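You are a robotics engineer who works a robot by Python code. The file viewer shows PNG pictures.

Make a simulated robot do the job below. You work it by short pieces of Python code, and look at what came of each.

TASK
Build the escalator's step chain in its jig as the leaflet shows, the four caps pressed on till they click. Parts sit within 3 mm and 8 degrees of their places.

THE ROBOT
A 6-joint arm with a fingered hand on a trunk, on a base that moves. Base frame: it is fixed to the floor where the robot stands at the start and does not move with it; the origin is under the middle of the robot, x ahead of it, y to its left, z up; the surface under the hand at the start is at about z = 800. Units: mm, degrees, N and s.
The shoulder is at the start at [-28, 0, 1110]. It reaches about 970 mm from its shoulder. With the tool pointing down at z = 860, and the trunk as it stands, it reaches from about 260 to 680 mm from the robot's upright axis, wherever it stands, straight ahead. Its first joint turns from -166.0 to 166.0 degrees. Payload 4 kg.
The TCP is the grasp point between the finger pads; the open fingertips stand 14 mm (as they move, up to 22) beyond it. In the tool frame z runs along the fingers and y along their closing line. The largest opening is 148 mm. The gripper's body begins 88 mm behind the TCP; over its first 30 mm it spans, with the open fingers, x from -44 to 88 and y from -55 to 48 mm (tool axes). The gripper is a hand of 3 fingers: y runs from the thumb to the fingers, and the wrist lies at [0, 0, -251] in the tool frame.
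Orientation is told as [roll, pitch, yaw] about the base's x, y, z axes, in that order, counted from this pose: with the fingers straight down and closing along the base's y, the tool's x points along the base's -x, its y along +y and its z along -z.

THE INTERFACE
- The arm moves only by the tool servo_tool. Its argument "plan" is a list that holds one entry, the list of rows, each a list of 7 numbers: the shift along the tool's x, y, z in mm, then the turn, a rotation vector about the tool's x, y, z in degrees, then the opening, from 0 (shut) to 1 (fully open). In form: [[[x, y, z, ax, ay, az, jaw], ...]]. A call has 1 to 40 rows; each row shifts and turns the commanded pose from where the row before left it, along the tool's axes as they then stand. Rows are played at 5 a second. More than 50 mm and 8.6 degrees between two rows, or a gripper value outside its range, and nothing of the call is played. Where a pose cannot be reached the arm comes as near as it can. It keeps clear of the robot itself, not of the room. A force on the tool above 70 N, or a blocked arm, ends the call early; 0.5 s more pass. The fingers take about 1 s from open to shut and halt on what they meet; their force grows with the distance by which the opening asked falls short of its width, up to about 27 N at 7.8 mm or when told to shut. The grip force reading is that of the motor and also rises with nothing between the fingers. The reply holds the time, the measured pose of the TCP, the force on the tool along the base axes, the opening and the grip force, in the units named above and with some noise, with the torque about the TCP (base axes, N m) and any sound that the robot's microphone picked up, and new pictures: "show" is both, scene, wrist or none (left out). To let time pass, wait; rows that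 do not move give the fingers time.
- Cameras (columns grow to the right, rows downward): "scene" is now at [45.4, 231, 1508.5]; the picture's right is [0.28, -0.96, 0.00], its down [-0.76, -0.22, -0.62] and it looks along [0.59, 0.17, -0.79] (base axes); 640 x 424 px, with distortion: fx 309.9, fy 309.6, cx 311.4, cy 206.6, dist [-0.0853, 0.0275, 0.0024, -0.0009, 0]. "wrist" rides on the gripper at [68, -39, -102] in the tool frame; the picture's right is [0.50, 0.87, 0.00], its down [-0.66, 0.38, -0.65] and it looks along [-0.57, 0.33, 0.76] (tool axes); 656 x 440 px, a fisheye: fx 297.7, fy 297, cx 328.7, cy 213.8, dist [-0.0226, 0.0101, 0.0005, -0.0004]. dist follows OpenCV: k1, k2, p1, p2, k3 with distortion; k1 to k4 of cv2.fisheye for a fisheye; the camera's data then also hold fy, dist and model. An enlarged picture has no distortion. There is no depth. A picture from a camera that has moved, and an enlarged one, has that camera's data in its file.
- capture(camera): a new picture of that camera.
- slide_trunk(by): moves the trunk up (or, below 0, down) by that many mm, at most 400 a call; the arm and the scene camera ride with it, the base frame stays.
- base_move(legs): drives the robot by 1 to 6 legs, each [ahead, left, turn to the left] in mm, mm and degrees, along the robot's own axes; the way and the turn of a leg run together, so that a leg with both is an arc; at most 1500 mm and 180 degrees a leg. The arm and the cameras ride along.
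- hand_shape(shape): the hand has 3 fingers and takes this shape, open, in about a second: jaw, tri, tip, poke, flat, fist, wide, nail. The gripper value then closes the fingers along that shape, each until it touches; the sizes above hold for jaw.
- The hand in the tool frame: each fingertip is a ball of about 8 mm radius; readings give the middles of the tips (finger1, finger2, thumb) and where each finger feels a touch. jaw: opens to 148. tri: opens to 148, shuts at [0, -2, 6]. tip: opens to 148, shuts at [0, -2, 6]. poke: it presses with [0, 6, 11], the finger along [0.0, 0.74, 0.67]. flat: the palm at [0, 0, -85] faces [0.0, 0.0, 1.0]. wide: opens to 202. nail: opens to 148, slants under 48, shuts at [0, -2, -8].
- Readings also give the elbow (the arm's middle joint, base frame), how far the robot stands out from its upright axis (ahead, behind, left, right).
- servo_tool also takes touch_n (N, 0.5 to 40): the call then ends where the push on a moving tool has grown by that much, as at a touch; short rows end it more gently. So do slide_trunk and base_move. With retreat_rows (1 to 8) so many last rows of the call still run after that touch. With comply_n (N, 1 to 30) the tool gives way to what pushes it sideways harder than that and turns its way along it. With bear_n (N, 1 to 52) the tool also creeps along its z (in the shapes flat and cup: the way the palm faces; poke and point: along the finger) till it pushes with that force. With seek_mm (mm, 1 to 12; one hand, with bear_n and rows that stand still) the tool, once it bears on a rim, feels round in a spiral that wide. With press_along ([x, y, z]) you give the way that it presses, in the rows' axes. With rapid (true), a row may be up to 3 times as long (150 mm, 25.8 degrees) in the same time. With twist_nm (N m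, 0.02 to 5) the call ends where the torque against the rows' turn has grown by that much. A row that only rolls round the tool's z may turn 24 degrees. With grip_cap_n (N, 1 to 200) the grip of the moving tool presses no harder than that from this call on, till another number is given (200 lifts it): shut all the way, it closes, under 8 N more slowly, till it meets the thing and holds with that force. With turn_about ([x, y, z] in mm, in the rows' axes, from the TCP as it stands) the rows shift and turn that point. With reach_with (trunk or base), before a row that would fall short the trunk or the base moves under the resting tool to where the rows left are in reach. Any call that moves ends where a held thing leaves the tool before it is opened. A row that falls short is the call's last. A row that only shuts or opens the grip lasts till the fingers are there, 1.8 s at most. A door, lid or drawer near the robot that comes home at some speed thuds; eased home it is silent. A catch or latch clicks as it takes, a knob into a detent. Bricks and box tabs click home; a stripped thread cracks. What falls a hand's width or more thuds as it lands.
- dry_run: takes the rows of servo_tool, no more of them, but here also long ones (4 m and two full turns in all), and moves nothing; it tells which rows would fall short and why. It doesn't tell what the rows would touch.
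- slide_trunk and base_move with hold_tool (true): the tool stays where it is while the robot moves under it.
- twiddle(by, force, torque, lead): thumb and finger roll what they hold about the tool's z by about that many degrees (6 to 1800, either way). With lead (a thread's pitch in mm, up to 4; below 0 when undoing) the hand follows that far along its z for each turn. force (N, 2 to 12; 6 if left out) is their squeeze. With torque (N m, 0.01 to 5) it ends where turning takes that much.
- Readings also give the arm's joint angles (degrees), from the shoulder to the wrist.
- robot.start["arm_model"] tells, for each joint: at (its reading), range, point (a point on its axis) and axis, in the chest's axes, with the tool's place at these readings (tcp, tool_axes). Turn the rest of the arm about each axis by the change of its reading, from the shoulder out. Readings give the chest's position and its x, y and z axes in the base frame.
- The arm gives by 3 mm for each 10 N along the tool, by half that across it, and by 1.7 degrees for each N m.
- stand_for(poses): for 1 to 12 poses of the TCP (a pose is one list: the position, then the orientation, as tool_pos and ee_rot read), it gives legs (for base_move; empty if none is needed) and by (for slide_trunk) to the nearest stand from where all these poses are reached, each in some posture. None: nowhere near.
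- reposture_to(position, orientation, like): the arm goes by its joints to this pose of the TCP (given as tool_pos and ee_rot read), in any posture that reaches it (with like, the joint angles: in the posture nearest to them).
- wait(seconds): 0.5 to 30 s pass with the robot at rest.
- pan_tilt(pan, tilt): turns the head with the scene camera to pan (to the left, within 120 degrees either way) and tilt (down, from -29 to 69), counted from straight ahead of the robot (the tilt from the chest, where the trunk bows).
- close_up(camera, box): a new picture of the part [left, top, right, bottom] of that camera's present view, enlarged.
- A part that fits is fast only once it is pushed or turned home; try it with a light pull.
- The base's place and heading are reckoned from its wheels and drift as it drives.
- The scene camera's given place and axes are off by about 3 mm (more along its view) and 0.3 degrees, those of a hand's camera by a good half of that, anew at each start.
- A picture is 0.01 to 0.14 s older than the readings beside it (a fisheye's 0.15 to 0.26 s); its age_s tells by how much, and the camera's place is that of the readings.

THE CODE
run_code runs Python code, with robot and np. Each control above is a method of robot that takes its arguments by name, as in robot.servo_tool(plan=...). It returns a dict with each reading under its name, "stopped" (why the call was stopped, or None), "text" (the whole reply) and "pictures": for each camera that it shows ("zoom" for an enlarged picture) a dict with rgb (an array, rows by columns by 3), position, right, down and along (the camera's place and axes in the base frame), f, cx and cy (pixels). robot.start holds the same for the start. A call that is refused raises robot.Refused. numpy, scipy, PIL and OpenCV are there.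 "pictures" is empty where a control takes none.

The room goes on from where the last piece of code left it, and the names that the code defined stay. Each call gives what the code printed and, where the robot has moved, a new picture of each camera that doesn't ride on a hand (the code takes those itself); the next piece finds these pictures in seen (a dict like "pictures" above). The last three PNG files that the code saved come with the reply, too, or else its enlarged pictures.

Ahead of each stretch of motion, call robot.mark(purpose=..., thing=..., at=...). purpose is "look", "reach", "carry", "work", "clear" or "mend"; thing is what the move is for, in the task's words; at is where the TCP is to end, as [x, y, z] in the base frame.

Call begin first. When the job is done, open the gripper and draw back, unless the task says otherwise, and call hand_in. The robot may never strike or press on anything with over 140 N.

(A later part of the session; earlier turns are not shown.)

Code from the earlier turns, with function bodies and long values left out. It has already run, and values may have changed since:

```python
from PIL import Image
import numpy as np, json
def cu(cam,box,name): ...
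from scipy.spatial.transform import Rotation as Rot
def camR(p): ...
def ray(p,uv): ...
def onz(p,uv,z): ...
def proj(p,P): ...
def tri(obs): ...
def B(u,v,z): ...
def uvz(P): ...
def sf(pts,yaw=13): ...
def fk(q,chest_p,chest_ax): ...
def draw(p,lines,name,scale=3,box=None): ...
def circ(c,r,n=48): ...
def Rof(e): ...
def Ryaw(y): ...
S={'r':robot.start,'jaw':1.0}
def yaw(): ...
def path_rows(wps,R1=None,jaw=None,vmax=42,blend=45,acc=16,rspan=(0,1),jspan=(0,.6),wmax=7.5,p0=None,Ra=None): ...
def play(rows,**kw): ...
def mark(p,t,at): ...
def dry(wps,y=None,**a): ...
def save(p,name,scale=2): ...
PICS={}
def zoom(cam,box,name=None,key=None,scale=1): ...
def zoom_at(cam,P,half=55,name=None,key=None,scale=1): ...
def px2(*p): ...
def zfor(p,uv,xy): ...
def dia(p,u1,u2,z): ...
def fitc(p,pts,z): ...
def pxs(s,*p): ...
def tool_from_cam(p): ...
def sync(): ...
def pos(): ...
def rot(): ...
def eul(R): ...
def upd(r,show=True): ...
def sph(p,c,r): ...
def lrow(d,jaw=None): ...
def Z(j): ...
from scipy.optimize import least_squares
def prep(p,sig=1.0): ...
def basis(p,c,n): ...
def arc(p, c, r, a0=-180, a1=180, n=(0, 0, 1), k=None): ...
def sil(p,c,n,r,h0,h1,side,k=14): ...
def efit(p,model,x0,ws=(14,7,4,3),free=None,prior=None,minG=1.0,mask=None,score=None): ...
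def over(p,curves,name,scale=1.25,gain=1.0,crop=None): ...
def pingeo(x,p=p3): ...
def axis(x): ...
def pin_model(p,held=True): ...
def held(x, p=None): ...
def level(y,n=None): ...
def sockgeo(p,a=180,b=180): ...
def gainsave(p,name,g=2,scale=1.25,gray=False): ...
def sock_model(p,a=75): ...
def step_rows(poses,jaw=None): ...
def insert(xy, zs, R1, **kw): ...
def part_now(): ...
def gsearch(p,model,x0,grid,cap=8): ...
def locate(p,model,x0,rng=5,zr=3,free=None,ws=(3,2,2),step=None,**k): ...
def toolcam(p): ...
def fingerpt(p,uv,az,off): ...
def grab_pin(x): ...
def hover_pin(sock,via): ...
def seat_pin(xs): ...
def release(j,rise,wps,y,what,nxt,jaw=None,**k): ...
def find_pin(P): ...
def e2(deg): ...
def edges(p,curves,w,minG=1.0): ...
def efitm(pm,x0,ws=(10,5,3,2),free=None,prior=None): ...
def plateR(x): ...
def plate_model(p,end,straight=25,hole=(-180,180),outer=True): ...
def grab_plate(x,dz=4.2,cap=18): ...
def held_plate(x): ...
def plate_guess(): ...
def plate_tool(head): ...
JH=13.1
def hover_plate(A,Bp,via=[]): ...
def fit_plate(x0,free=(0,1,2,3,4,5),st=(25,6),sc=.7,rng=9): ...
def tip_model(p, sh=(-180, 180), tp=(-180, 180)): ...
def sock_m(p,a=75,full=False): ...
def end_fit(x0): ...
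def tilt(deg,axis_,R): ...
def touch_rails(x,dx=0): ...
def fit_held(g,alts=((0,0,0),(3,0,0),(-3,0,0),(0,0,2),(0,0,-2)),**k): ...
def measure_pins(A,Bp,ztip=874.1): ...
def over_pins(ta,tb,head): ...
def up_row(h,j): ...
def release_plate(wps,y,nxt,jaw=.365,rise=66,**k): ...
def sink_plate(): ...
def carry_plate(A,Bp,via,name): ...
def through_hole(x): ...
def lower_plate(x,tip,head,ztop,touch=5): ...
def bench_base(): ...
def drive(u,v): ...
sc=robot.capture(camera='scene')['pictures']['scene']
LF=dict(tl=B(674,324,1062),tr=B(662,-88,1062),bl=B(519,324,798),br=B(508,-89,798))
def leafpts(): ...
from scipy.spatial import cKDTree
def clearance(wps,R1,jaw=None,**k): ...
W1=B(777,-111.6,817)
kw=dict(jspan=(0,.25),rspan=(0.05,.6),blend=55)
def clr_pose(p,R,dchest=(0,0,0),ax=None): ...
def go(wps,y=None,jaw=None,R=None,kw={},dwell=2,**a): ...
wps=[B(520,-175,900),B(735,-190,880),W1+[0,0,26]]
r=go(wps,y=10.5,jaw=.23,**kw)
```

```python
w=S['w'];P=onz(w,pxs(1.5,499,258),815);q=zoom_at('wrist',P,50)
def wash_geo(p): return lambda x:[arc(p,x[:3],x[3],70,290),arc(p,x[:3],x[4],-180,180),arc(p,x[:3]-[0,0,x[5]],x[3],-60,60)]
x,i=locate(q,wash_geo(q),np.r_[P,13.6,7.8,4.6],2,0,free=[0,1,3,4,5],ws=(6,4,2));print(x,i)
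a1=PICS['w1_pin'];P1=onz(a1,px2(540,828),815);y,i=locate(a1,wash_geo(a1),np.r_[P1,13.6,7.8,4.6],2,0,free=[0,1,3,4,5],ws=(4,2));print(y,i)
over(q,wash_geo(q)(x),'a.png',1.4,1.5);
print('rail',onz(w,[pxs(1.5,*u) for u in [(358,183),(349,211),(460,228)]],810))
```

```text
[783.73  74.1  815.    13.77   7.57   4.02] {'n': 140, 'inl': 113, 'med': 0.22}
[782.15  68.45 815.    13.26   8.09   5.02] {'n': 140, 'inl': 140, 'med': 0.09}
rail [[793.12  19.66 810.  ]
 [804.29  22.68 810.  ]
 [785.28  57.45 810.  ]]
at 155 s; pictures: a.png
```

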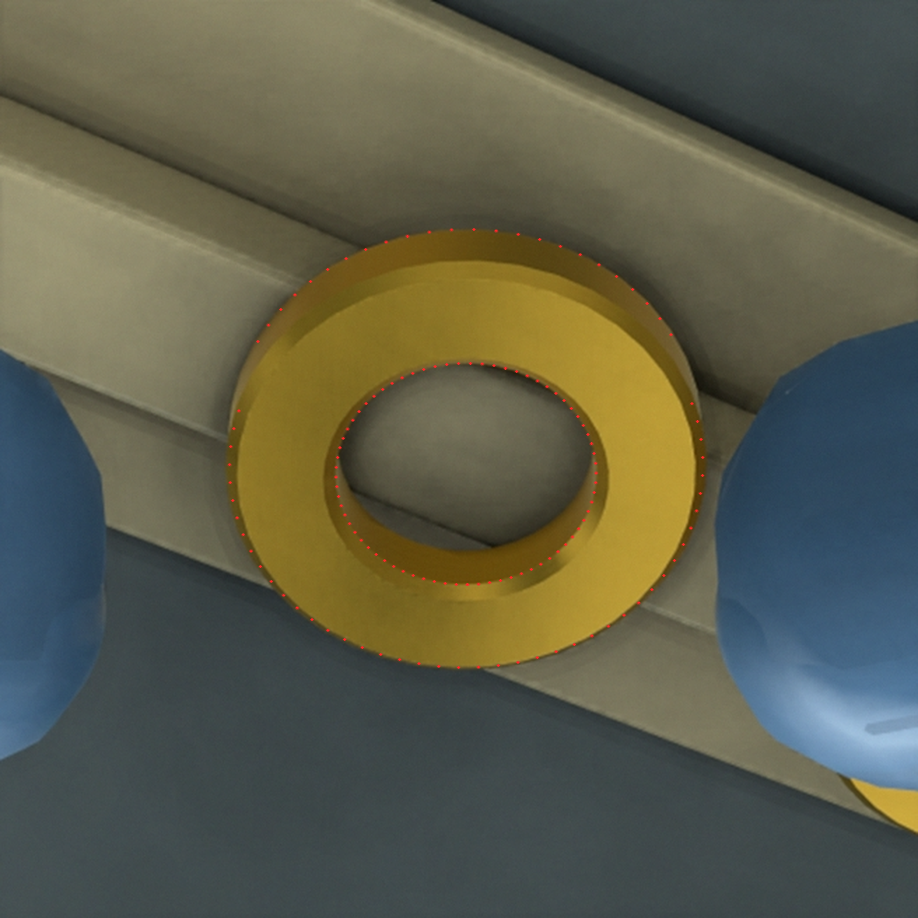

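```python
def wash_m(p,held=False):
    # x = middle of the top face, tilts
    def m(x):
        n=axis(x);c=np.array(x[:3])
        if held: return [arc(p,c-n*.6,7.55,-180,180,n),arc(p,c,8.15,110,250,n),arc(p,c-n*4.5,13.7,-28,28,n),arc(p,c-n*.6,13.7,-28,28,n),arc(p,c,13.1,-28,28,n),arc(p,c-n*4.5,7.55,135,225,n)]
        return [arc(p,c-n*.6,13.7,80,280,n),arc(p,c-n*.6,7.55,-180,180,n),arc(p,c-n*4.5,13.7,-60,60,n),arc(p,c-n*.6,13.7,-45,45,n),arc(p,c,13.1,-45,45,n)]
    return m
xw,i=locate(q,wash_m(q),[783.4,73.8,816.3,0,0],2,2,free=[0,1,2]);print(xw,i)
def touch_washer(xw,y=10.5):
    R1=Ryaw(y);c=np.array(xw[:3]);mark('reach','washer',c-[0,0,5]);h0=pos()[2]-c[2]
    r=play(step_rows([(c+[0,0,h],R1) for h in (20,14,9,4,0,-3,-5,-7,-8.5) if h<h0-3]),touch_n=3);print(r['fingertips'])
    z=zoom_at('wrist',c,70);m=wash_m(z,True);x,i=locate(z,m,xw,4,3,free=[0,1,2]);o=rot().T@(x[:3]-pos());print('washer',x,i,'in tool',o);over(z,m(x),'a.png',1.1,1.5);return x,o
xw,o=touch_washer(xw)
```

```text
[783.29  73.71 816.48   0.     0.  ] {'n': 172, 'inl': 129, 'med': 0.41}
t 157.4 cam-pos [783.89  73.73 809.83] [ 0.2   0.   10.57] read [782.0, 73.5, 811.4] F [-0.1, 0.2, 1.7] T [-0.06, -0.03, 0.03] gap 34.0 grip 0.0 | touch: [-, -, [-1.3, -24.2, -0.9]] | stopped in row 9: the force on the tool changed by as much as was asked; the commanded pose now lies on the row's line, as far along as the tool got
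[[20.3, 11.7, -8.4], [-22.1, 12.7, -8.3], [0.3, -24.0, -9.2]]
washer [783.63  75.35 815.64   0.     0.  ] {'n': 151, 'inl': 117, 'med': 0.87} in tool [-0.04  1.66 -5.8 ]
at 157 s; pictures: scene, a.png
```

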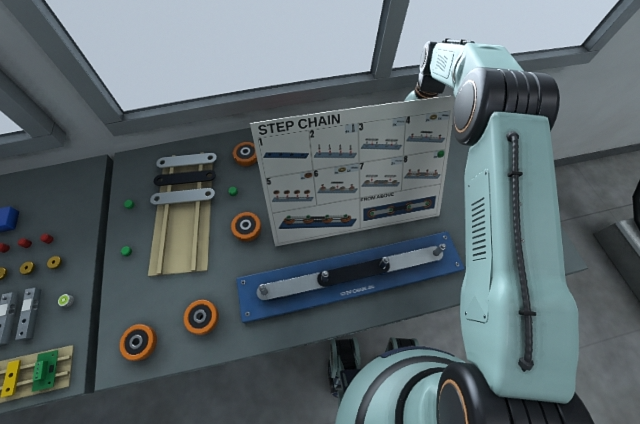

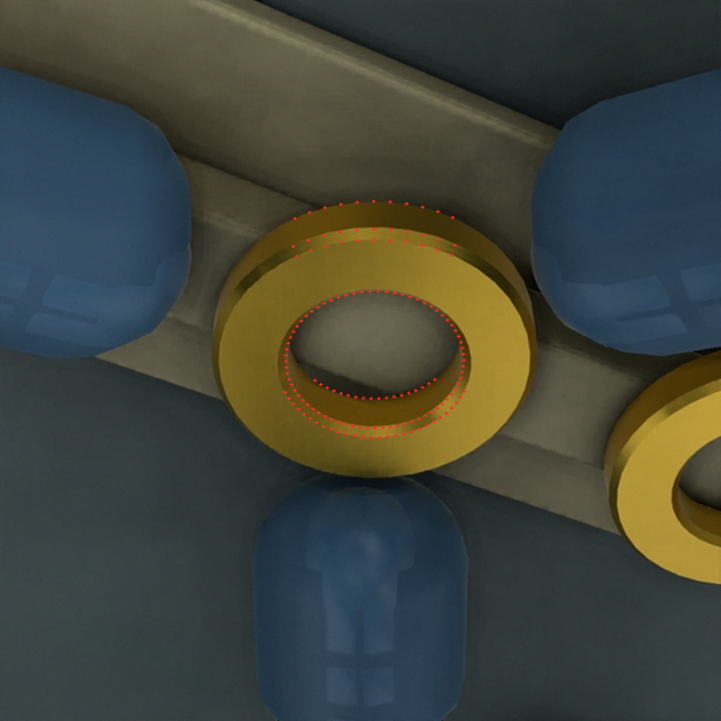

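```python
def pinch_washer(o):
    r=play([[float(o[0]),float(o[1]),.3,0,0,0,S['jaw']]]) if np.hypot(o[0],o[1])>.7 else None
    r=play([Z(0),Z(0)],grip_cap_n=5,bear_n=3);print(r['fingertips'])
    mark('carry','washer',pos()+[0,0,12])
    r=play([[0,0,-5,0,0,0,0],[0,0,-7,0,0,0,0],Z(0)]);print(r['fingertips'])
    return fit_washer(np.r_[pos()+rot()@[0,0,-5.8],0,0])
def fit_washer(g,name='a.png'):
    z=zoom_at('wrist',g[:3],60);m=wash_m(z,True);x,i=locate(z,m,g,4,4,free=[0,1,2,3,4],ws=(8,4,2));print('washer',x,i);held(x);over(z,m(x),name,1,1.5);return x,i
xw,i=pinch_washer(o)
```

```text
t 157.9 cam-pos [784.19  75.06 810.52] [ 0.24 -0.04 10.42] read [781.4, 75.3, 811.9] F [-0.3, -0.6, 2.3] T [-0.08, -0.05, 0.0] gap 34.0 grip 0.0 | touch: [-, -, [-0.2, -24.0, 0.0]]
t 159.3 cam-pos [784.21  75.41 810.15] [ 0.33 -0.02 10.43] read [781.5, 75.7, 811.6] F [0.8, 0.9, 2.2] T [-0.04, 0.04, 0.01] gap 23.1 grip 5.3 | mean force: [0.01, 0.14, 2.31] | touch: [[11.1, 6.9, -5.7], [-11.9, 6.0, -5.3], [-0.2, -14.6, -5.4]]
[[16.3, 9.4, -9.1], [-16.5, 9.2, -8.6], [-0.5, -20.5, -9.3]]
t 160.3 cam-pos [783.19  76.58 822.26] [ 0.39  0.01 10.5 ] read [781.6, 77.7, 822.9] F [0.7, 0.2, -0.7] T [-0.03, 0.0, 0.03] gap 22.2 grip 4.9 | touch: [[9.8, 8.0, -1.6], [-12.2, 5.4, -1.9], [-0.9, -15.1, -1.8]]
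[[16.3, 9.4, -9.1], [-15.4, 8.9, -7.7], [-0.1, -20.3, -8.2]]
washer [782.53  74.91 824.84  -1.41  -1.84] {'n': 151, 'inl': 112, 'med': 0.42}
in hand [ 0.95 -1.5  -2.59] [ 1.72 -1.17]
at 160 s; pictures: scene, a.png
```

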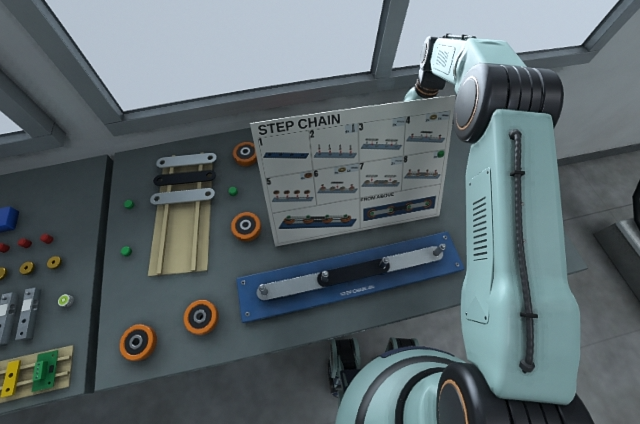

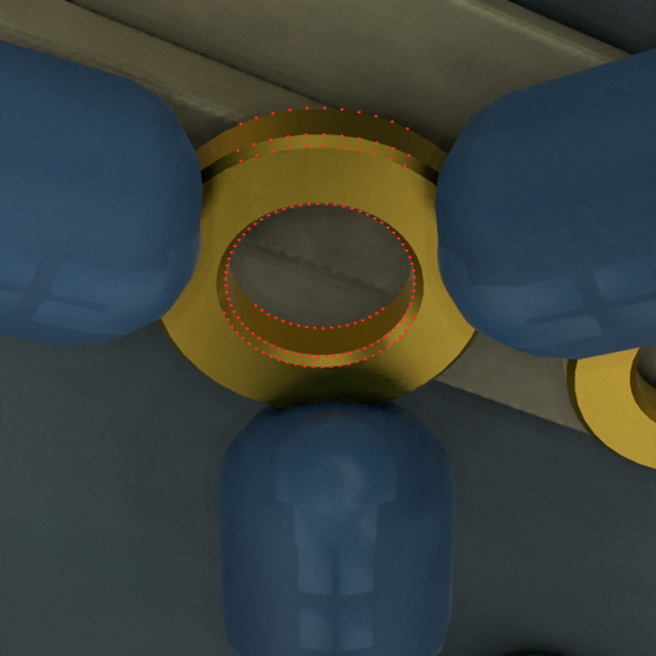

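```python
o0=S['ho'].copy()
wps=[pos()+[0,0,16],B(745,-180,850),B(640,-190,850)];mark('carry','washer',wps[-1])
clearance(wps,Ryaw(10.5),blend=35,vmax=30,acc=8)
r=go(wps,y=10.5,blend=35,vmax=30,acc=8,dwell=0);print(r['fingertips'])
xw,i=fit_washer(np.r_[part_now(),0,0]);print(S['ho']-o0)
```

```text
rows 10 min forearm, wrist, fingers, camera [29.77 47.96 54.68 83.66] elbow 53.0 84.0
t 162.6 cam-pos [666.66 -40.05 849.29] [-0.21 -0.03 10.6 ] read [663.7, -39.4, 851.2] F [-0.7, -0.5, 0.1] T [0.02, 0.0, -0.02] gap 21.4 grip 4.7 | touch: [[10.1, 8.0, -1.3], [-12.0, 5.0, -0.6], [-1.6, -15.7, -1.1]]
[[16.0, 8.7, -9.1], [-15.6, 8.8, -8.8], [-0.1, -20.3, -8.2]]
washer [665.97 -41.6  851.1   -1.7    1.46] {'n': 151, 'inl': 117, 'med': 0.34}
in hand [ 0.96 -1.4  -1.8 ] [1.37 1.53]
[0.01 0.1  0.79]
at 163 s; pictures: scene, a.png
```

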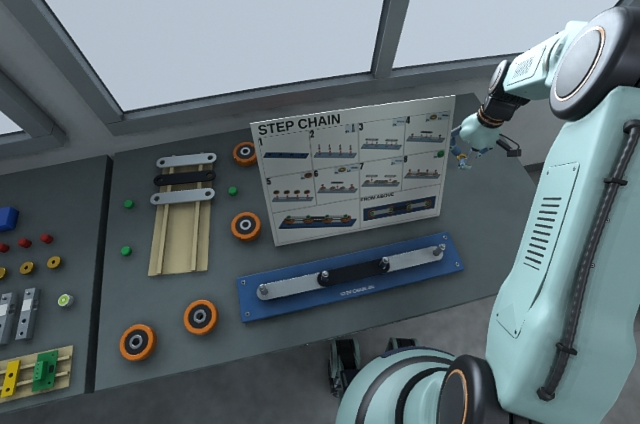

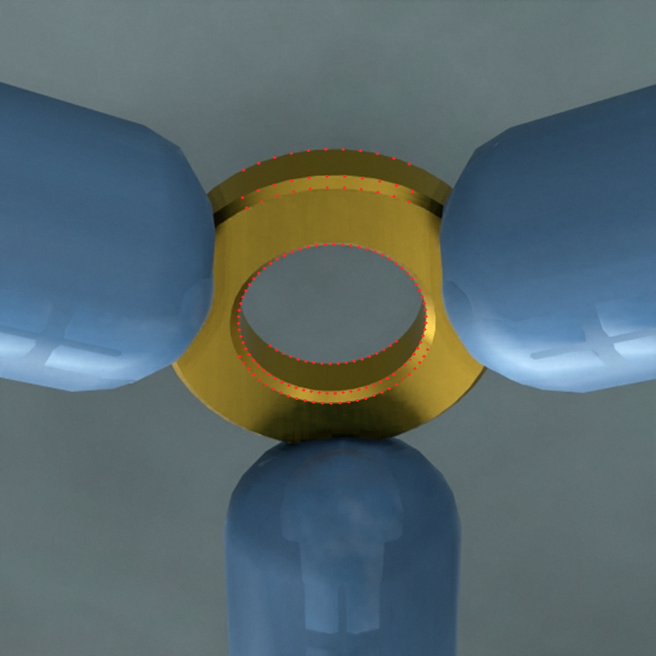

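```python
def find_tip(P,rng=7,zr=4,name=None,half=50):
    z=zoom_at('wrist',P-[0,0,12],half)
    def m(x):
        c=np.array(x[:3]);return [arc(z,c,2.5),arc(z,c-[0,0,1.5],4.9,-150,150),arc(z,c-[0,0,8.8],7,-115,115),sil(z,c,(0,0,1),7,-32,-11,1),sil(z,c,(0,0,1),7,-32,-11,-1)]
    x,i=locate(z,m,P,rng,zr);print('tip',x,i);return x,i,over(z,m(x),name,.8,1.5)
PIN={4:B(414.5,-33,875)}
tgt=PIN[4]+[0,0,36]-Ryaw(10.5)@S['ho'];mark('carry','washer',tgt)
r=go([B(500,-165,852),B(435,-70,905),tgt],y=10.5,blend=45,vmax=30,acc=8);print(r['fingertips'])
xw,i=fit_washer(np.r_[part_now(),0,0]);im=np.array(Image.open('a.png').resize((524,524)))
xt,i,im2=find_tip(PIN[4]);Image.fromarray(np.hstack([im,im2])).save('a.png')
```

```text
t 165.9 cam-pos [411.42  63.04 908.87] [-0.18  0.01 10.55] read [409.8, 64.1, 910.0] F [0.0, -0.2, 0.1] T [0.01, -0.01, -0.01] gap 21.7 grip 3.1 | mean force: [-0.08, 0.27, 0.23] | touch: [[10.7, 5.9, -0.7], [-11.8, 5.8, -0.8], [-1.2, -14.8, -0.7]]
[[16.0, 8.7, -9.1], [-15.2, 8.2, -7.8], [0.0, -20.5, -8.9]]
washer [410.82  61.96 910.57  -1.98   3.88] {'n': 151, 'inl': 117, 'med': 0.48}
in hand [ 0.78 -0.96 -1.69] [1.24 3.99]
tip [410.06  70.39 871.69] {'n': 206, 'inl': 87, 'med': 0.55}
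at 166 s; pictures: scene, a.png
```

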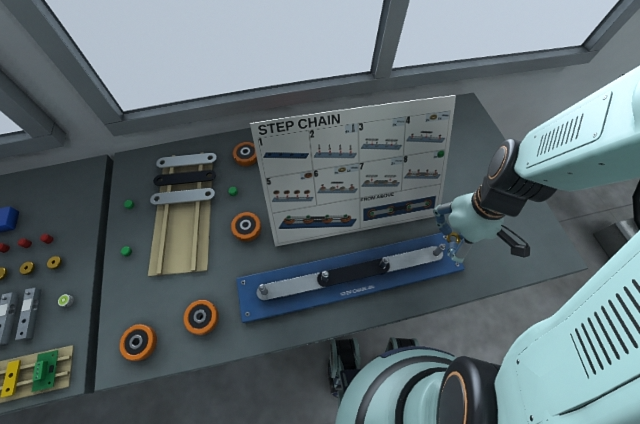

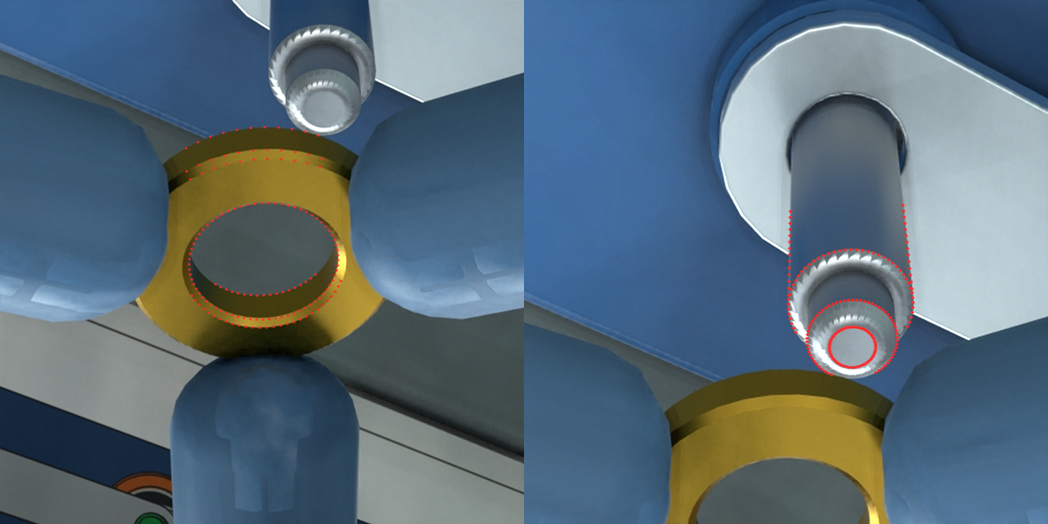

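```python
def tip_with_base(P,base,rng=7,half=55,zfix=None):
    # base(z,c): curves of what lies round the pin, c = point on the axis at the tip's height
    z=zoom_at('wrist',P-[0,0,22],half)
    def m(x):
        c=np.array(x[:3]);return [arc(z,c,2.5),arc(z,c-[0,0,1.5],4.9,-150,150),arc(z,c-[0,0,8.8],7,-115,115),sil(z,c,(0,0,1),7,-25,-11,1),sil(z,c,(0,0,1),7,-25,-11,-1)]
    x,i=locate(z,m,P,rng,0)
    d=x-z['position'];ray_=lambda h:z['position']+d*(h-z['position'][2])/d[2]
    mb=lambda y:base(z,np.array(y[:3]))
    y,j=locate(z,mb,x,3,4)
    hs=np.arange(P[2]-8,P[2]+8,.05);db=y-[0,0,base.depth]-z['position']
    e=[np.linalg.norm(ray_(h)[:2]-(z['position']+db*(h-base.depth-z['position'][2])/db[2])[:2]) for h in hs];hv=hs[np.argmin(e)]
    h=(y[2]+hv+P[2])/3
    print('tip',x,i,'base',y,j,'z by upright',round(hv,1),'->',ray_(h));return ray_(h),over(z,m(x)+mb(y),None,.8,1.5)
def plate_base(end,depth):
    def f(z,c):
        c=c-[0,0,depth];t=np.radians(np.linspace(0,180,37))[:,None]
        L=c+16.85*(e2(JH)*np.cos(t)+end*e2(JH+90)*np.sin(t));e1=basis(z,c,(0,0,1))[0];keep=(L-c)@e1>-9
        return [L[keep],arc(z,c,7.8,-90,90)]
    f.depth=depth;return f
xt,im=tip_with_base(np.array([411.5,71,875.]),plate_base(-1,49.8));Image.fromarray(im).save('b.png')
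```

```text
tip [408.82  69.23 875.  ] {'n': 206, 'inl': 111, 'med': 0.58} base [409.3   70.29 873.37] {'n': 67, 'inl': 60, 'med': 0.28} z by upright 872.8 -> [409.37  69.76 873.74]
at 166 s; pictures: b.png
```

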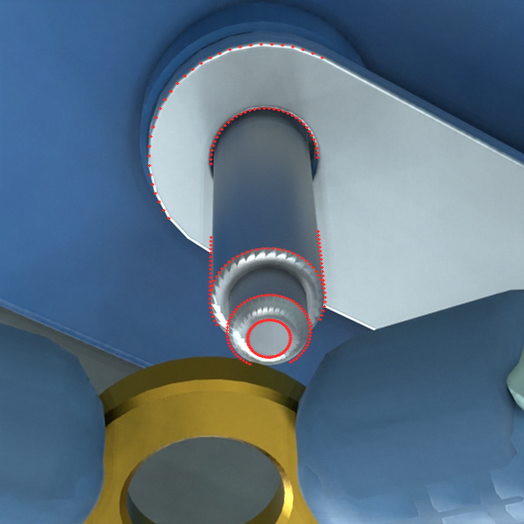

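```python
def onto_tip(xt,y,h=2.5,name='washer'):
    R1=level(y);tgt=xt+[0,0,h]-R1@S['ho'];mark('carry',name,tgt)
    r=go([tgt+[0,0,14],tgt],R=R1,vmax=12,acc=6,blend=8,rspan=(0,.6),dwell=1)
    assert r['stopped'] is None
def washer_vs_tip(h=2.5):
    g=np.r_[part_now(),np.degrees(rot()@S['hn'])[:2]];z=zoom_at('wrist',g[:3],50)
    def m(x):
        n=axis(x);c=np.array(x[:3]);return [arc(z,c-n*.6,7.55,-180,180,n),arc(z,c,8.15,110,250,n),arc(z,c-n*4.5,13.7,-28,28,n),arc(z,c-n*.6,13.7,-28,28,n),arc(z,c,13.1,-28,28,n)]
    x,i=locate(z,m,g,2,1,free=[0,1,2],ws=(5,3,2));print('washer',x,i);held(x)
    mt=tip_model(z,None);xt,j=locate(z,mt,x[:3]-[0,0,h],3.5,0);print('tip',xt,j,'off',(xt-x[:3])[:2]);over(z,m(x)+mt(xt),'a.png',1,1.5);return x,xt
onto_tip(np.array([409.4,69.8,873.5]),10.5)
xw,xt=washer_vs_tip()
```

```text
t 167.4 cam-pos [409.26  71.63 873.52] [ 4.06  0.91 10.6 ] read [405.7, 69.8, 875.5] F [-0.8, 0.2, -0.6] T [-0.02, -0.01, -0.01] gap 21.7 grip 3.5 | touch: [[11.8, 5.9, -1.3], [-11.9, 5.3, -0.9], [-1.0, -14.7, -0.9]]
washer [408.8   70.53 874.9   -0.31  -0.13] {'n': 133, 'inl': 88, 'med': 0.57}
in hand [ 0.68 -0.89 -1.44] [1.24 3.99]
tip [410.07  71.04 872.4 ] {'n': 144, 'inl': 75, 'med': 0.76} off [1.27 0.51]
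at 167 s; pictures: scene, a.png
```

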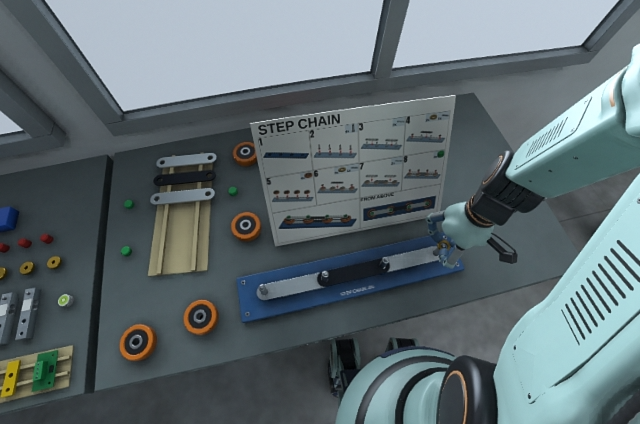

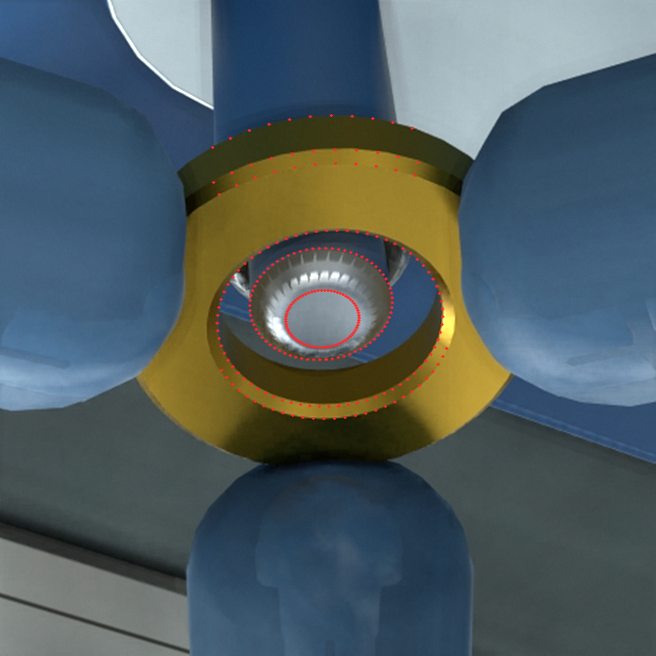

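```python
def slide_down(xy,ztop,y,touch=3,name='washer',step=5):
    R1=level(y);z0=part_now()[2];zs=[z0-1,z0-4]+list(np.arange(z0-8,ztop+1.5,-step))+[ztop,ztop-2,ztop-4]
    mark('carry',name,np.r_[xy,ztop]-R1@S['ho']);r=insert(xy,zs,R1,touch_n=touch);print('rows',len(zs),'part',part_now(),'expected top',ztop);return r
r=slide_down(xw[:2]+[.85,.15],873-44.8,10.5)
z=zoom_at('wrist',part_now()+[0,0,10],75,'a.png')
```

```text
t 170.4 cam-pos [412.07  70.61 830.39] [ 4.03  1.33 10.08] read [409.4, 71.5, 829.7] F [-0.4, 0.4, 0.2] T [-0.02, -0.02, 0.03] gap 21.7 grip 5.2 | touch: [[10.8, 7.7, -1.0], [-11.4, 5.1, -0.9], [-1.2, -15.1, -2.2]] | stopped in row 12: the force on the tool changed by as much as was asked; the commanded pose now lies on the row's line, as far along as the tool got
rows 13 part [411.61  69.52 831.78] expected top 828.2
at 170 s; pictures: scene, a.png
```

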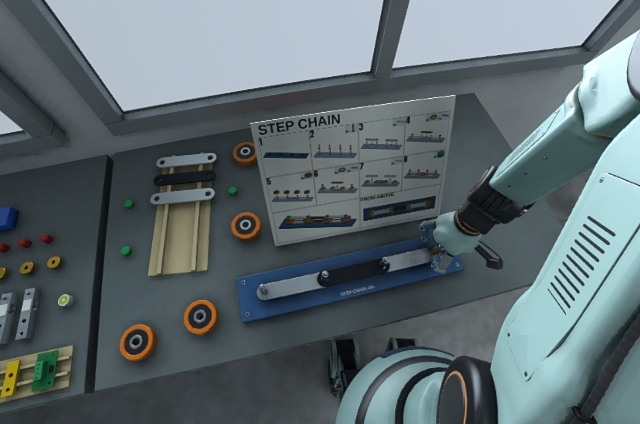

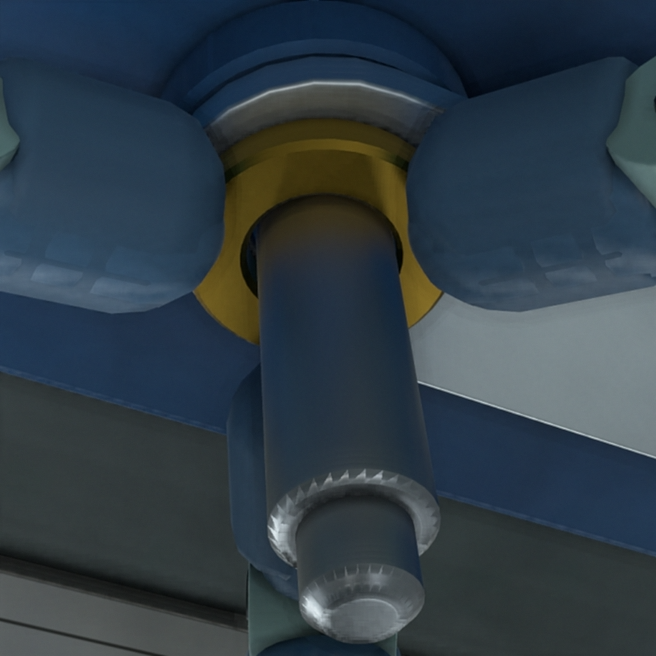

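```python
WS={2:B(777.5,-66.4,816),3:B(775,-11,816)}
wps=[B(490,-150,897),B(560,-192,890),B(745,-192,880),WS[2]-3.5*e2(10.5)+[0,0,22]];kw=dict(rspan=(.1,.6),blend=45)
p0=pos();S['jaw']=.26;clearance([p0+[0,0,64]]+wps,Ryaw(-19.5),.26,**kw)
mark('clear','washer',p0+[0,0,64]);rows=[Z(.26)]+path_rows([p0+[0,0,64]]+wps,Ryaw(-19.5),.26,**kw)+[Z(.26)]*2
mark('reach','washer',wps[-1]);r=play(rows);print(r['fingertips'])
def find_washer(P):
    z=zoom_at('wrist',P,55);m=wash_m(z);x,i=locate(z,m,np.r_[P,0,0],6,3,free=[0,1,2]);print('washer',x,i,uvz(x[:3]));return x,i,over(z,m(x),None,.8,1.4)
xw,i,im=find_washer(WS[2]);Image.fromarray(np.hstack([im,np.array(Image.fromarray(S['w']['rgb']).resize((781,524)))])).save('a.png')
```

```text
rows 16 min forearm, wrist, fingers, camera [37.85 52.1  32.29 41.  ] elbow 57.0 139.0
t 175.3 cam-pos [767.06 111.93 837.03] [  0.22   0.18 -19.24] read [764.0, 112.5, 837.2] F [0.3, -0.6, 0.3] T [-0.01, 0.03, 0.0] gap 37.7 grip 0.0 | mean force: [-0.14, 0.4, 0.01]
[[24.1, 12.9, -7.4], [-23.3, 14.0, -8.2], [-0.1, -27.3, -7.7]]
washer [771.43 111.89 817.18   0.     0.  ] {'n': 172, 'inl': 128, 'med': 0.53} [776.72 -65.86 817.18]
at 175 s; pictures: scene, a.png
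```

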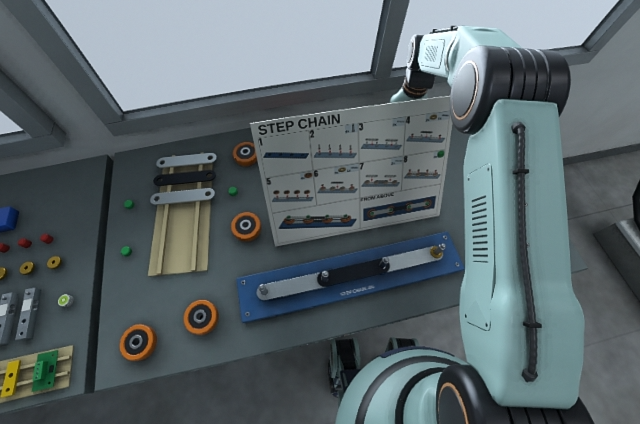

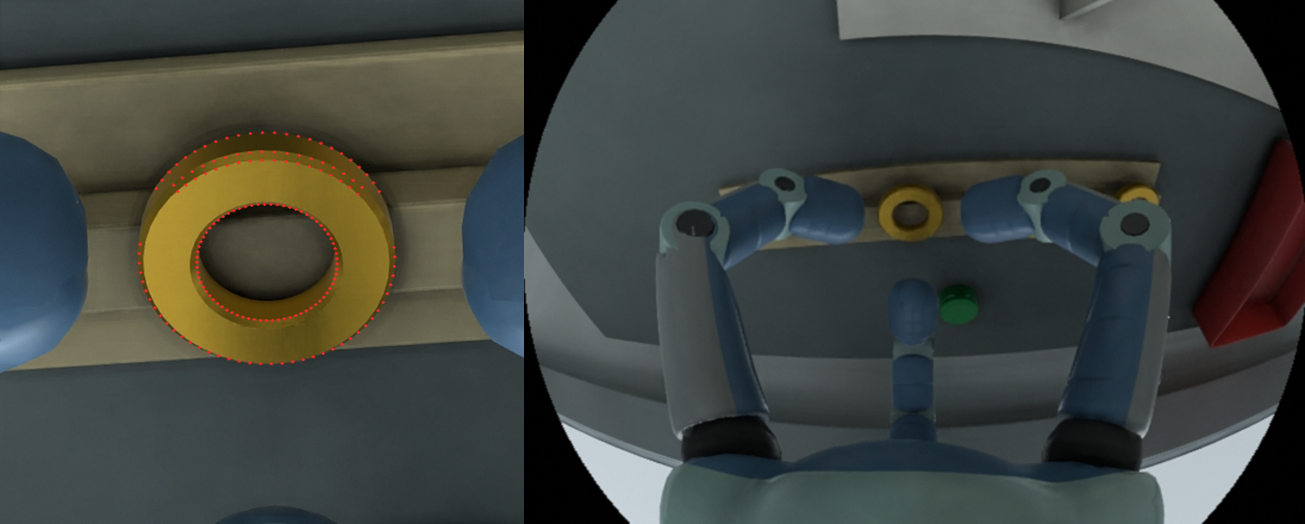

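```python
w=S['w'];s_=524/440
print('cap',uvz(onz(w,pxs(s_,958-524,309),812)),'washer4',uvz(onz(w,pxs(s_,1138-524,203),816.5)),'rack',uvz(onz(w,[pxs(s_,720-524,190),pxs(s_,1160-524,163)],802)))
RH=15.5
def around_washer(xw,off=3.5):
    R1=Ryaw(RH-30);c=np.array(xw[:3])-off*e2(RH);mark('reach','washer',c-[0,0,10.5]);h0=pos()[2]-c[2]
    r=play(step_rows([(c+[0,0,h],R1) for h in (20,14,8,3,-2,-6,-9,-10.5) if h<h0-3])+[Z(S['jaw'])],touch_n=3);print(r['fingertips'])
    z=zoom_at('wrist',c,80);m=wash_m(z,True);x,i=locate(z,m,xw,4,3,free=[0,1,2]);o=rot().T@(x[:3]-pos());print('washer',x,i,'in tool',o,'across rail',(x[:3]-pos())@e2(RH),'along',(x[:3]-pos())@e2(RH+90));over(z,m(x),'a.png',1.1,1.5);return x,o
xw,o=around_washer(xw)
```

```text
cap [843.06 -43.05 812.  ] washer4 [770.81  41.02 816.5 ] rack [[ 764.33 -159.62  802.  ]
 [ 755.58   59.43  802.  ]]
t 177.3 cam-pos [767.32 111.25 804.56] [ -0.3    0.11 -14.81] read [765.2, 111.3, 805.4] F [0.0, 0.0, -0.3] T [0.04, 0.01, 0.02] gap 37.7 grip 0.1 | 
[[24.1, 12.9, -7.4], [-23.3, 14.0, -8.2], [-0.1, -27.3, -7.7]]
washer [769.98 111.7  814.81   0.     0.  ] {'n': 151, 'inl': 127, 'med': 0.71} in tool [ -2.44   1.06 -10.26] across rail 2.687012628686777 along -0.2795038518433206
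at 177 s; pictures: scene, a.png
```

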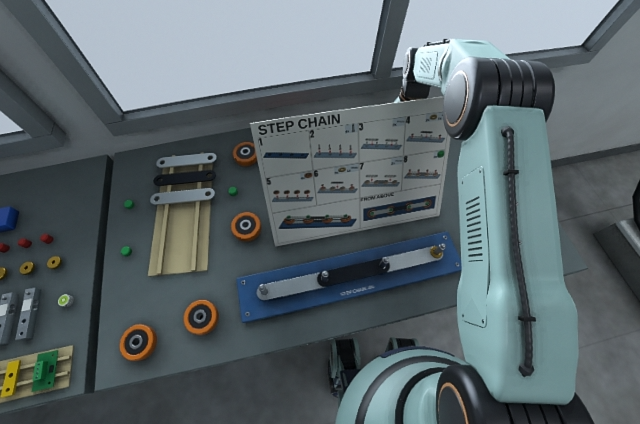

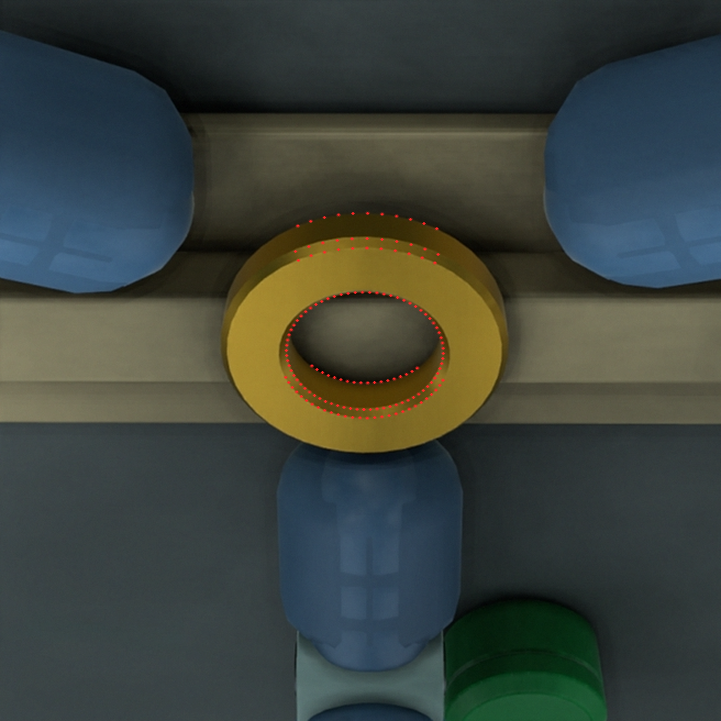

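```python
def grip_washer(xw):
    d=np.array(xw[:3])-3.4*e2(RH)-[0,0,11]-pos()
    r=play([lrow(d,.22),Z(0)],grip_cap_n=6);print(r['fingertips'])
    mark('carry','washer',pos()+[0,0,14])
    r=play([[0,0,-5,0,0,0,0],[0,0,-9,0,0,0,0]]);print(r['fingertips'])
    return fit_washer(np.r_[pos()+rot()@[0,0,-10.5],0,0])
xw,i=grip_washer(xw)
```

```text
t 178.7 cam-pos [767.83 109.74 805.85] [ -0.3    0.04 -14.8 ] read [766.3, 111.1, 806.5] F [0.5, 0.3, 0.4] T [-0.02, 0.02, 0.0] gap 24.3 grip 4.1 | touch: [[12.1, 5.8, -9.1], [-12.9, 5.5, -7.7], [0.3, -15.2, -9.0]]
[[16.6, 9.3, -9.1], [-15.6, 8.4, -8.0], [-0.1, -21.6, -7.6]]
t 179.5 cam-pos [767.15 109.59 818.98] [ -0.28   0.11 -14.87] read [764.5, 110.2, 819.1] F [0.5, 0.8, 0.2] T [0.0, -0.01, -0.02] gap 24.0 grip 3.8 | touch: [[12.3, 5.9, -8.2], [-12.4, 6.3, -8.0], [-0.3, -15.4, -7.9]]
[[17.4, 9.5, -8.1], [-17.4, 9.4, -7.9], [-0.1, -21.6, -7.6]]
washer [766.53 109.1  829.33  -3.32  -2.01] {'n': 151, 'inl': 108, 'med': 0.53}
in hand [  0.49  -0.69 -10.35] [ 2.8  -3.07]
at 179 s; pictures: scene, a.png
```

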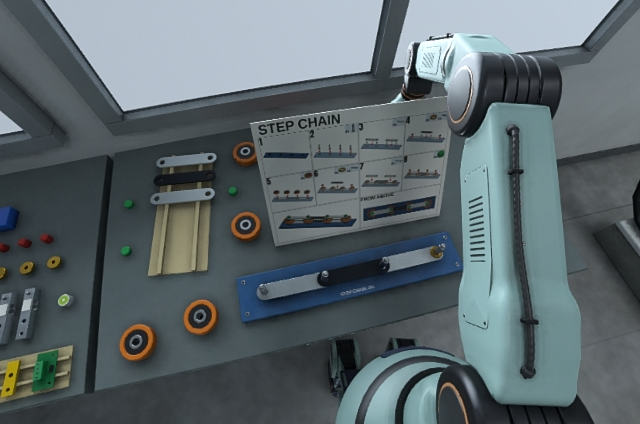

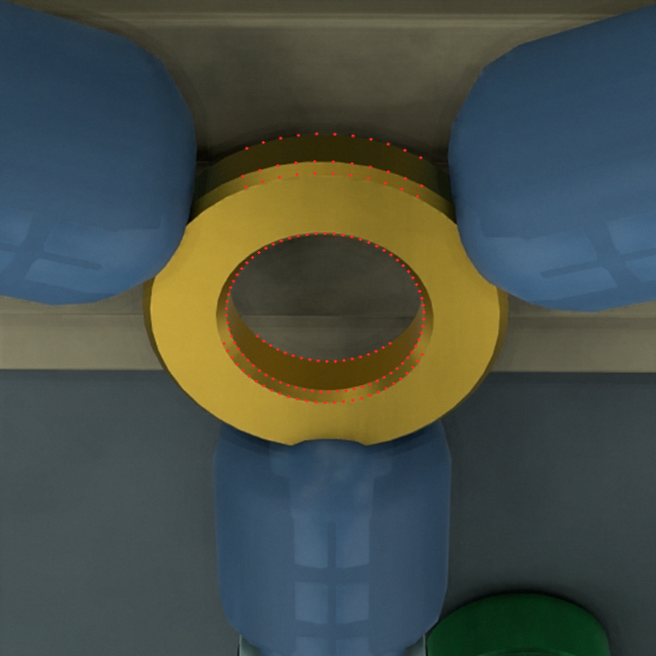

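```python
S['hn']=np.array([0,0,-1.])
PIN={4:np.array([409.8,70.3,874.])};PIN[1]=PIN[4]+400*e2(90+JH)
tgt=PIN[1]+[0,0,38]-Ryaw(-14.5)@S['ho'];mark('carry','washer',tgt)
wps=[pos()+[0,0,25],B(750,-190,870),B(540,-195,890),B(445,-90,905),B(445,250,905),tgt];kw=dict(blend=50,vmax=42,acc=10)
clearance(wps,Ryaw(-14.5),**kw);r=go(wps,y=-14.5,**kw);print(r['fingertips'])
xw,i=fit_washer(np.r_[part_now(),0,0]);S['hn']=np.array([0,0,-1.]);im=np.array(Image.open('a.png').resize((524,524)))
xt,im2=tip_with_base(PIN[1],plate_base(1,49.8));Image.fromarray(np.hstack([im,im2])).save('a.png')
```

```text
rows 27 min forearm, wrist, fingers, camera [29.65 51.85 35.57 41.17] elbow 56.0 142.0
t 185.3 cam-pos [316.7  459.2  899.52] [ -0.15  -0.1  -13.85] read [314.8, 460.4, 901.6] F [0.0, -0.1, 0.5] T [0.0, 0.02, -0.03] gap 24.3 grip 4.6 | mean force: [0.02, 0.19, 0.08] | touch: [[12.6, 4.8, -9.3], [-11.5, 5.3, -7.3], [1.0, -15.1, -9.0]]
[[17.2, 8.9, -8.9], [-15.7, 9.1, -8.1], [0.0, -20.9, -9.2]]
washer [316.35 458.68 909.99  -2.6   -0.79] {'n': 151, 'inl': 117, 'med': 0.59}
in hand [  0.2   -0.62 -10.47] [ 2.24 -1.53]
tip [317.98 458.27 874.  ] {'n': 206, 'inl': 147, 'med': 0.55} base [318.03 458.72 873.89] {'n': 61, 'inl': 52, 'med': 0.38} z by upright 873.4 -> [318.12 458.31 873.78]
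at 185 s; pictures: scene, a.png
```

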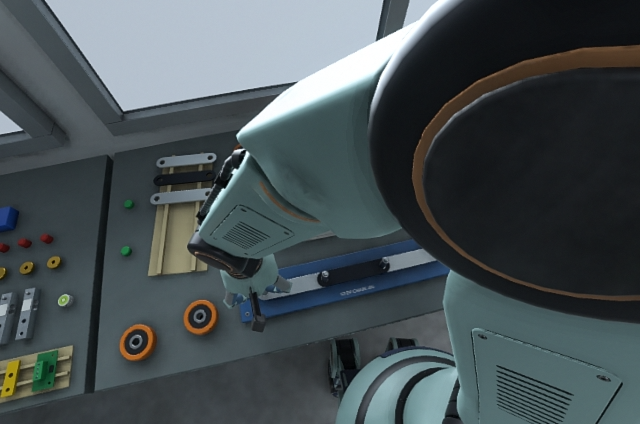

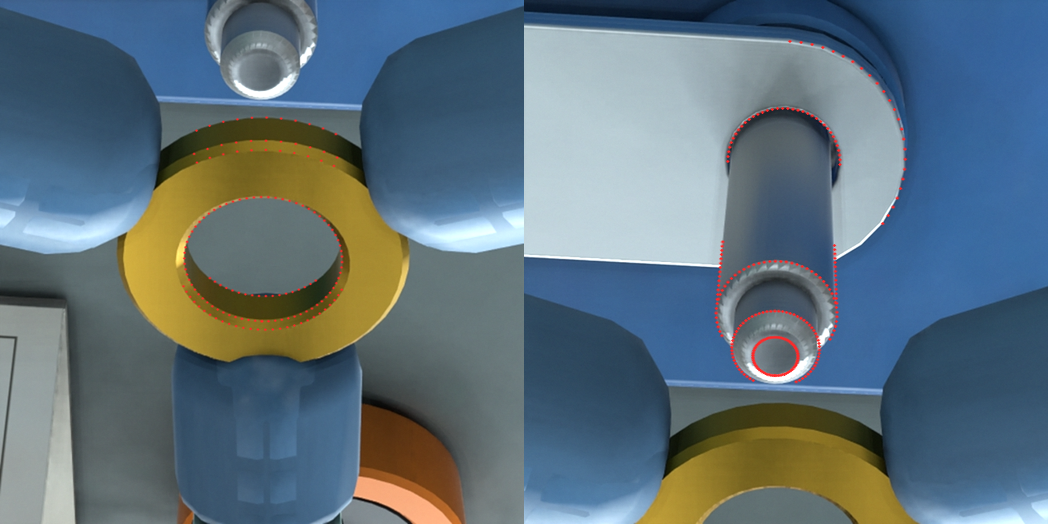

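```python
PIN[1]=xt.copy();onto_tip(xt,-14.5)
xw,xt2=washer_vs_tip();im=np.array(Image.open('a.png'))
off=(xt2-xw[:3])[:2];assert np.linalg.norm(off)<2.5
r=slide_down(xw[:2]+.6*off,xw[2]-2.5-44.8+5,-14.5)
z=zoom_at('wrist',part_now()+[0,0,10],75);Image.fromarray(np.hstack([im,over(z,[],None,1,1.5)])).resize((1000,500)).save('a.png')
```

```text
t 186.8 cam-pos [320.18 457.44 867.75] [  0.37   0.01 -14.75] read [317.3, 459.4, 866.8] F [-0.4, 0.3, -0.7] T [0.01, 0.01, 0.03] gap 24.3 grip 3.5 | touch: [[12.2, 4.9, -9.4], [-12.6, 6.4, -8.3], [-0.7, -15.2, -8.4]]
washer [318.98 456.6  879.19  -0.09  -0.36] {'n': 133, 'inl': 81, 'med': 0.52}
in hand [  0.94  -1.03 -11.45] [0. 0.]
tip [317.53 457.33 876.69] {'n': 144, 'inl': 50, 'med': 0.73} off [-1.46  0.72]
t 189.7 cam-pos [318.67 459.52 824.88] [ -0.09  -0.12 -14.72] read [315.7, 459.4, 825.5] F [-0.1, -1.2, 0.8] T [0.0, 0.0, -0.01] gap 24.6 grip 4.9 | touch: [[12.0, 5.6, -6.6], [-12.3, 4.7, -9.1], [0.2, -14.7, -8.4]] | stopped in row 12: the force on the tool changed by as much as was asked; the commanded pose now lies on the row's line, as far along as the tool got
rows 12 part [317.48 458.78 836.33] expected top 836.8870312721964
at 190 s; pictures: scene, a.png
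```

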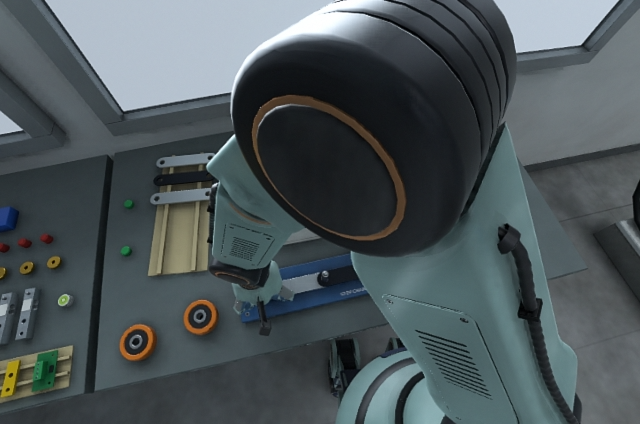

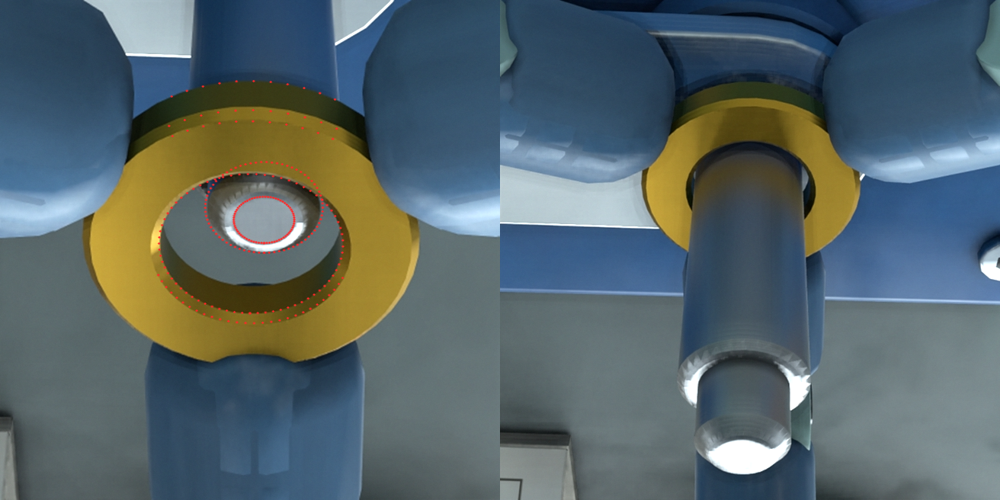

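```python
LF=dict(tl=B(673,331,1062),tr=B(662,-82,1062),bl=B(520,332,798),br=B(509,-83,798))
RO={1:B(369,655,822),2:B(394,521,822),3:B(583,395,822)}
P=RO[2]+[0,0,48];p0=pos();S['jaw']=.25
mark('clear','washer',p0+[0,0,62]);rows=[Z(.25)]+path_rows([p0+[0,0,72],P+[0,-45,30],P],Ryaw(-17),.58,blend=22,jspan=(.3,.8),acc=12)+[Z(.58)]*2
mark('reach','roller',P);r=play(rows);print(r['fingertips'])
q=zoom_at('wrist',RO[2],95,'a.png',None,1.4)
z=zoom_at('wrist',PIN[1]-[0,0,40],45,'b.png',None,.6)
```

```text
t 192.9 cam-pos [263.19 595.66 868.94] [ -0.54   0.32 -16.56] read [262.3, 596.3, 870.3] F [-0.4, 0.2, 0.7] T [-0.04, 0.01, -0.01] gap 85.3 grip 0.1 | mean force: [0.47, 0.32, -0.24]
[[44.2, 24.5, 5.9], [-44.2, 24.7, 6.5], [0.2, -51.0, 6.4]]
at 193 s; pictures: scene, a.png, b.png
```

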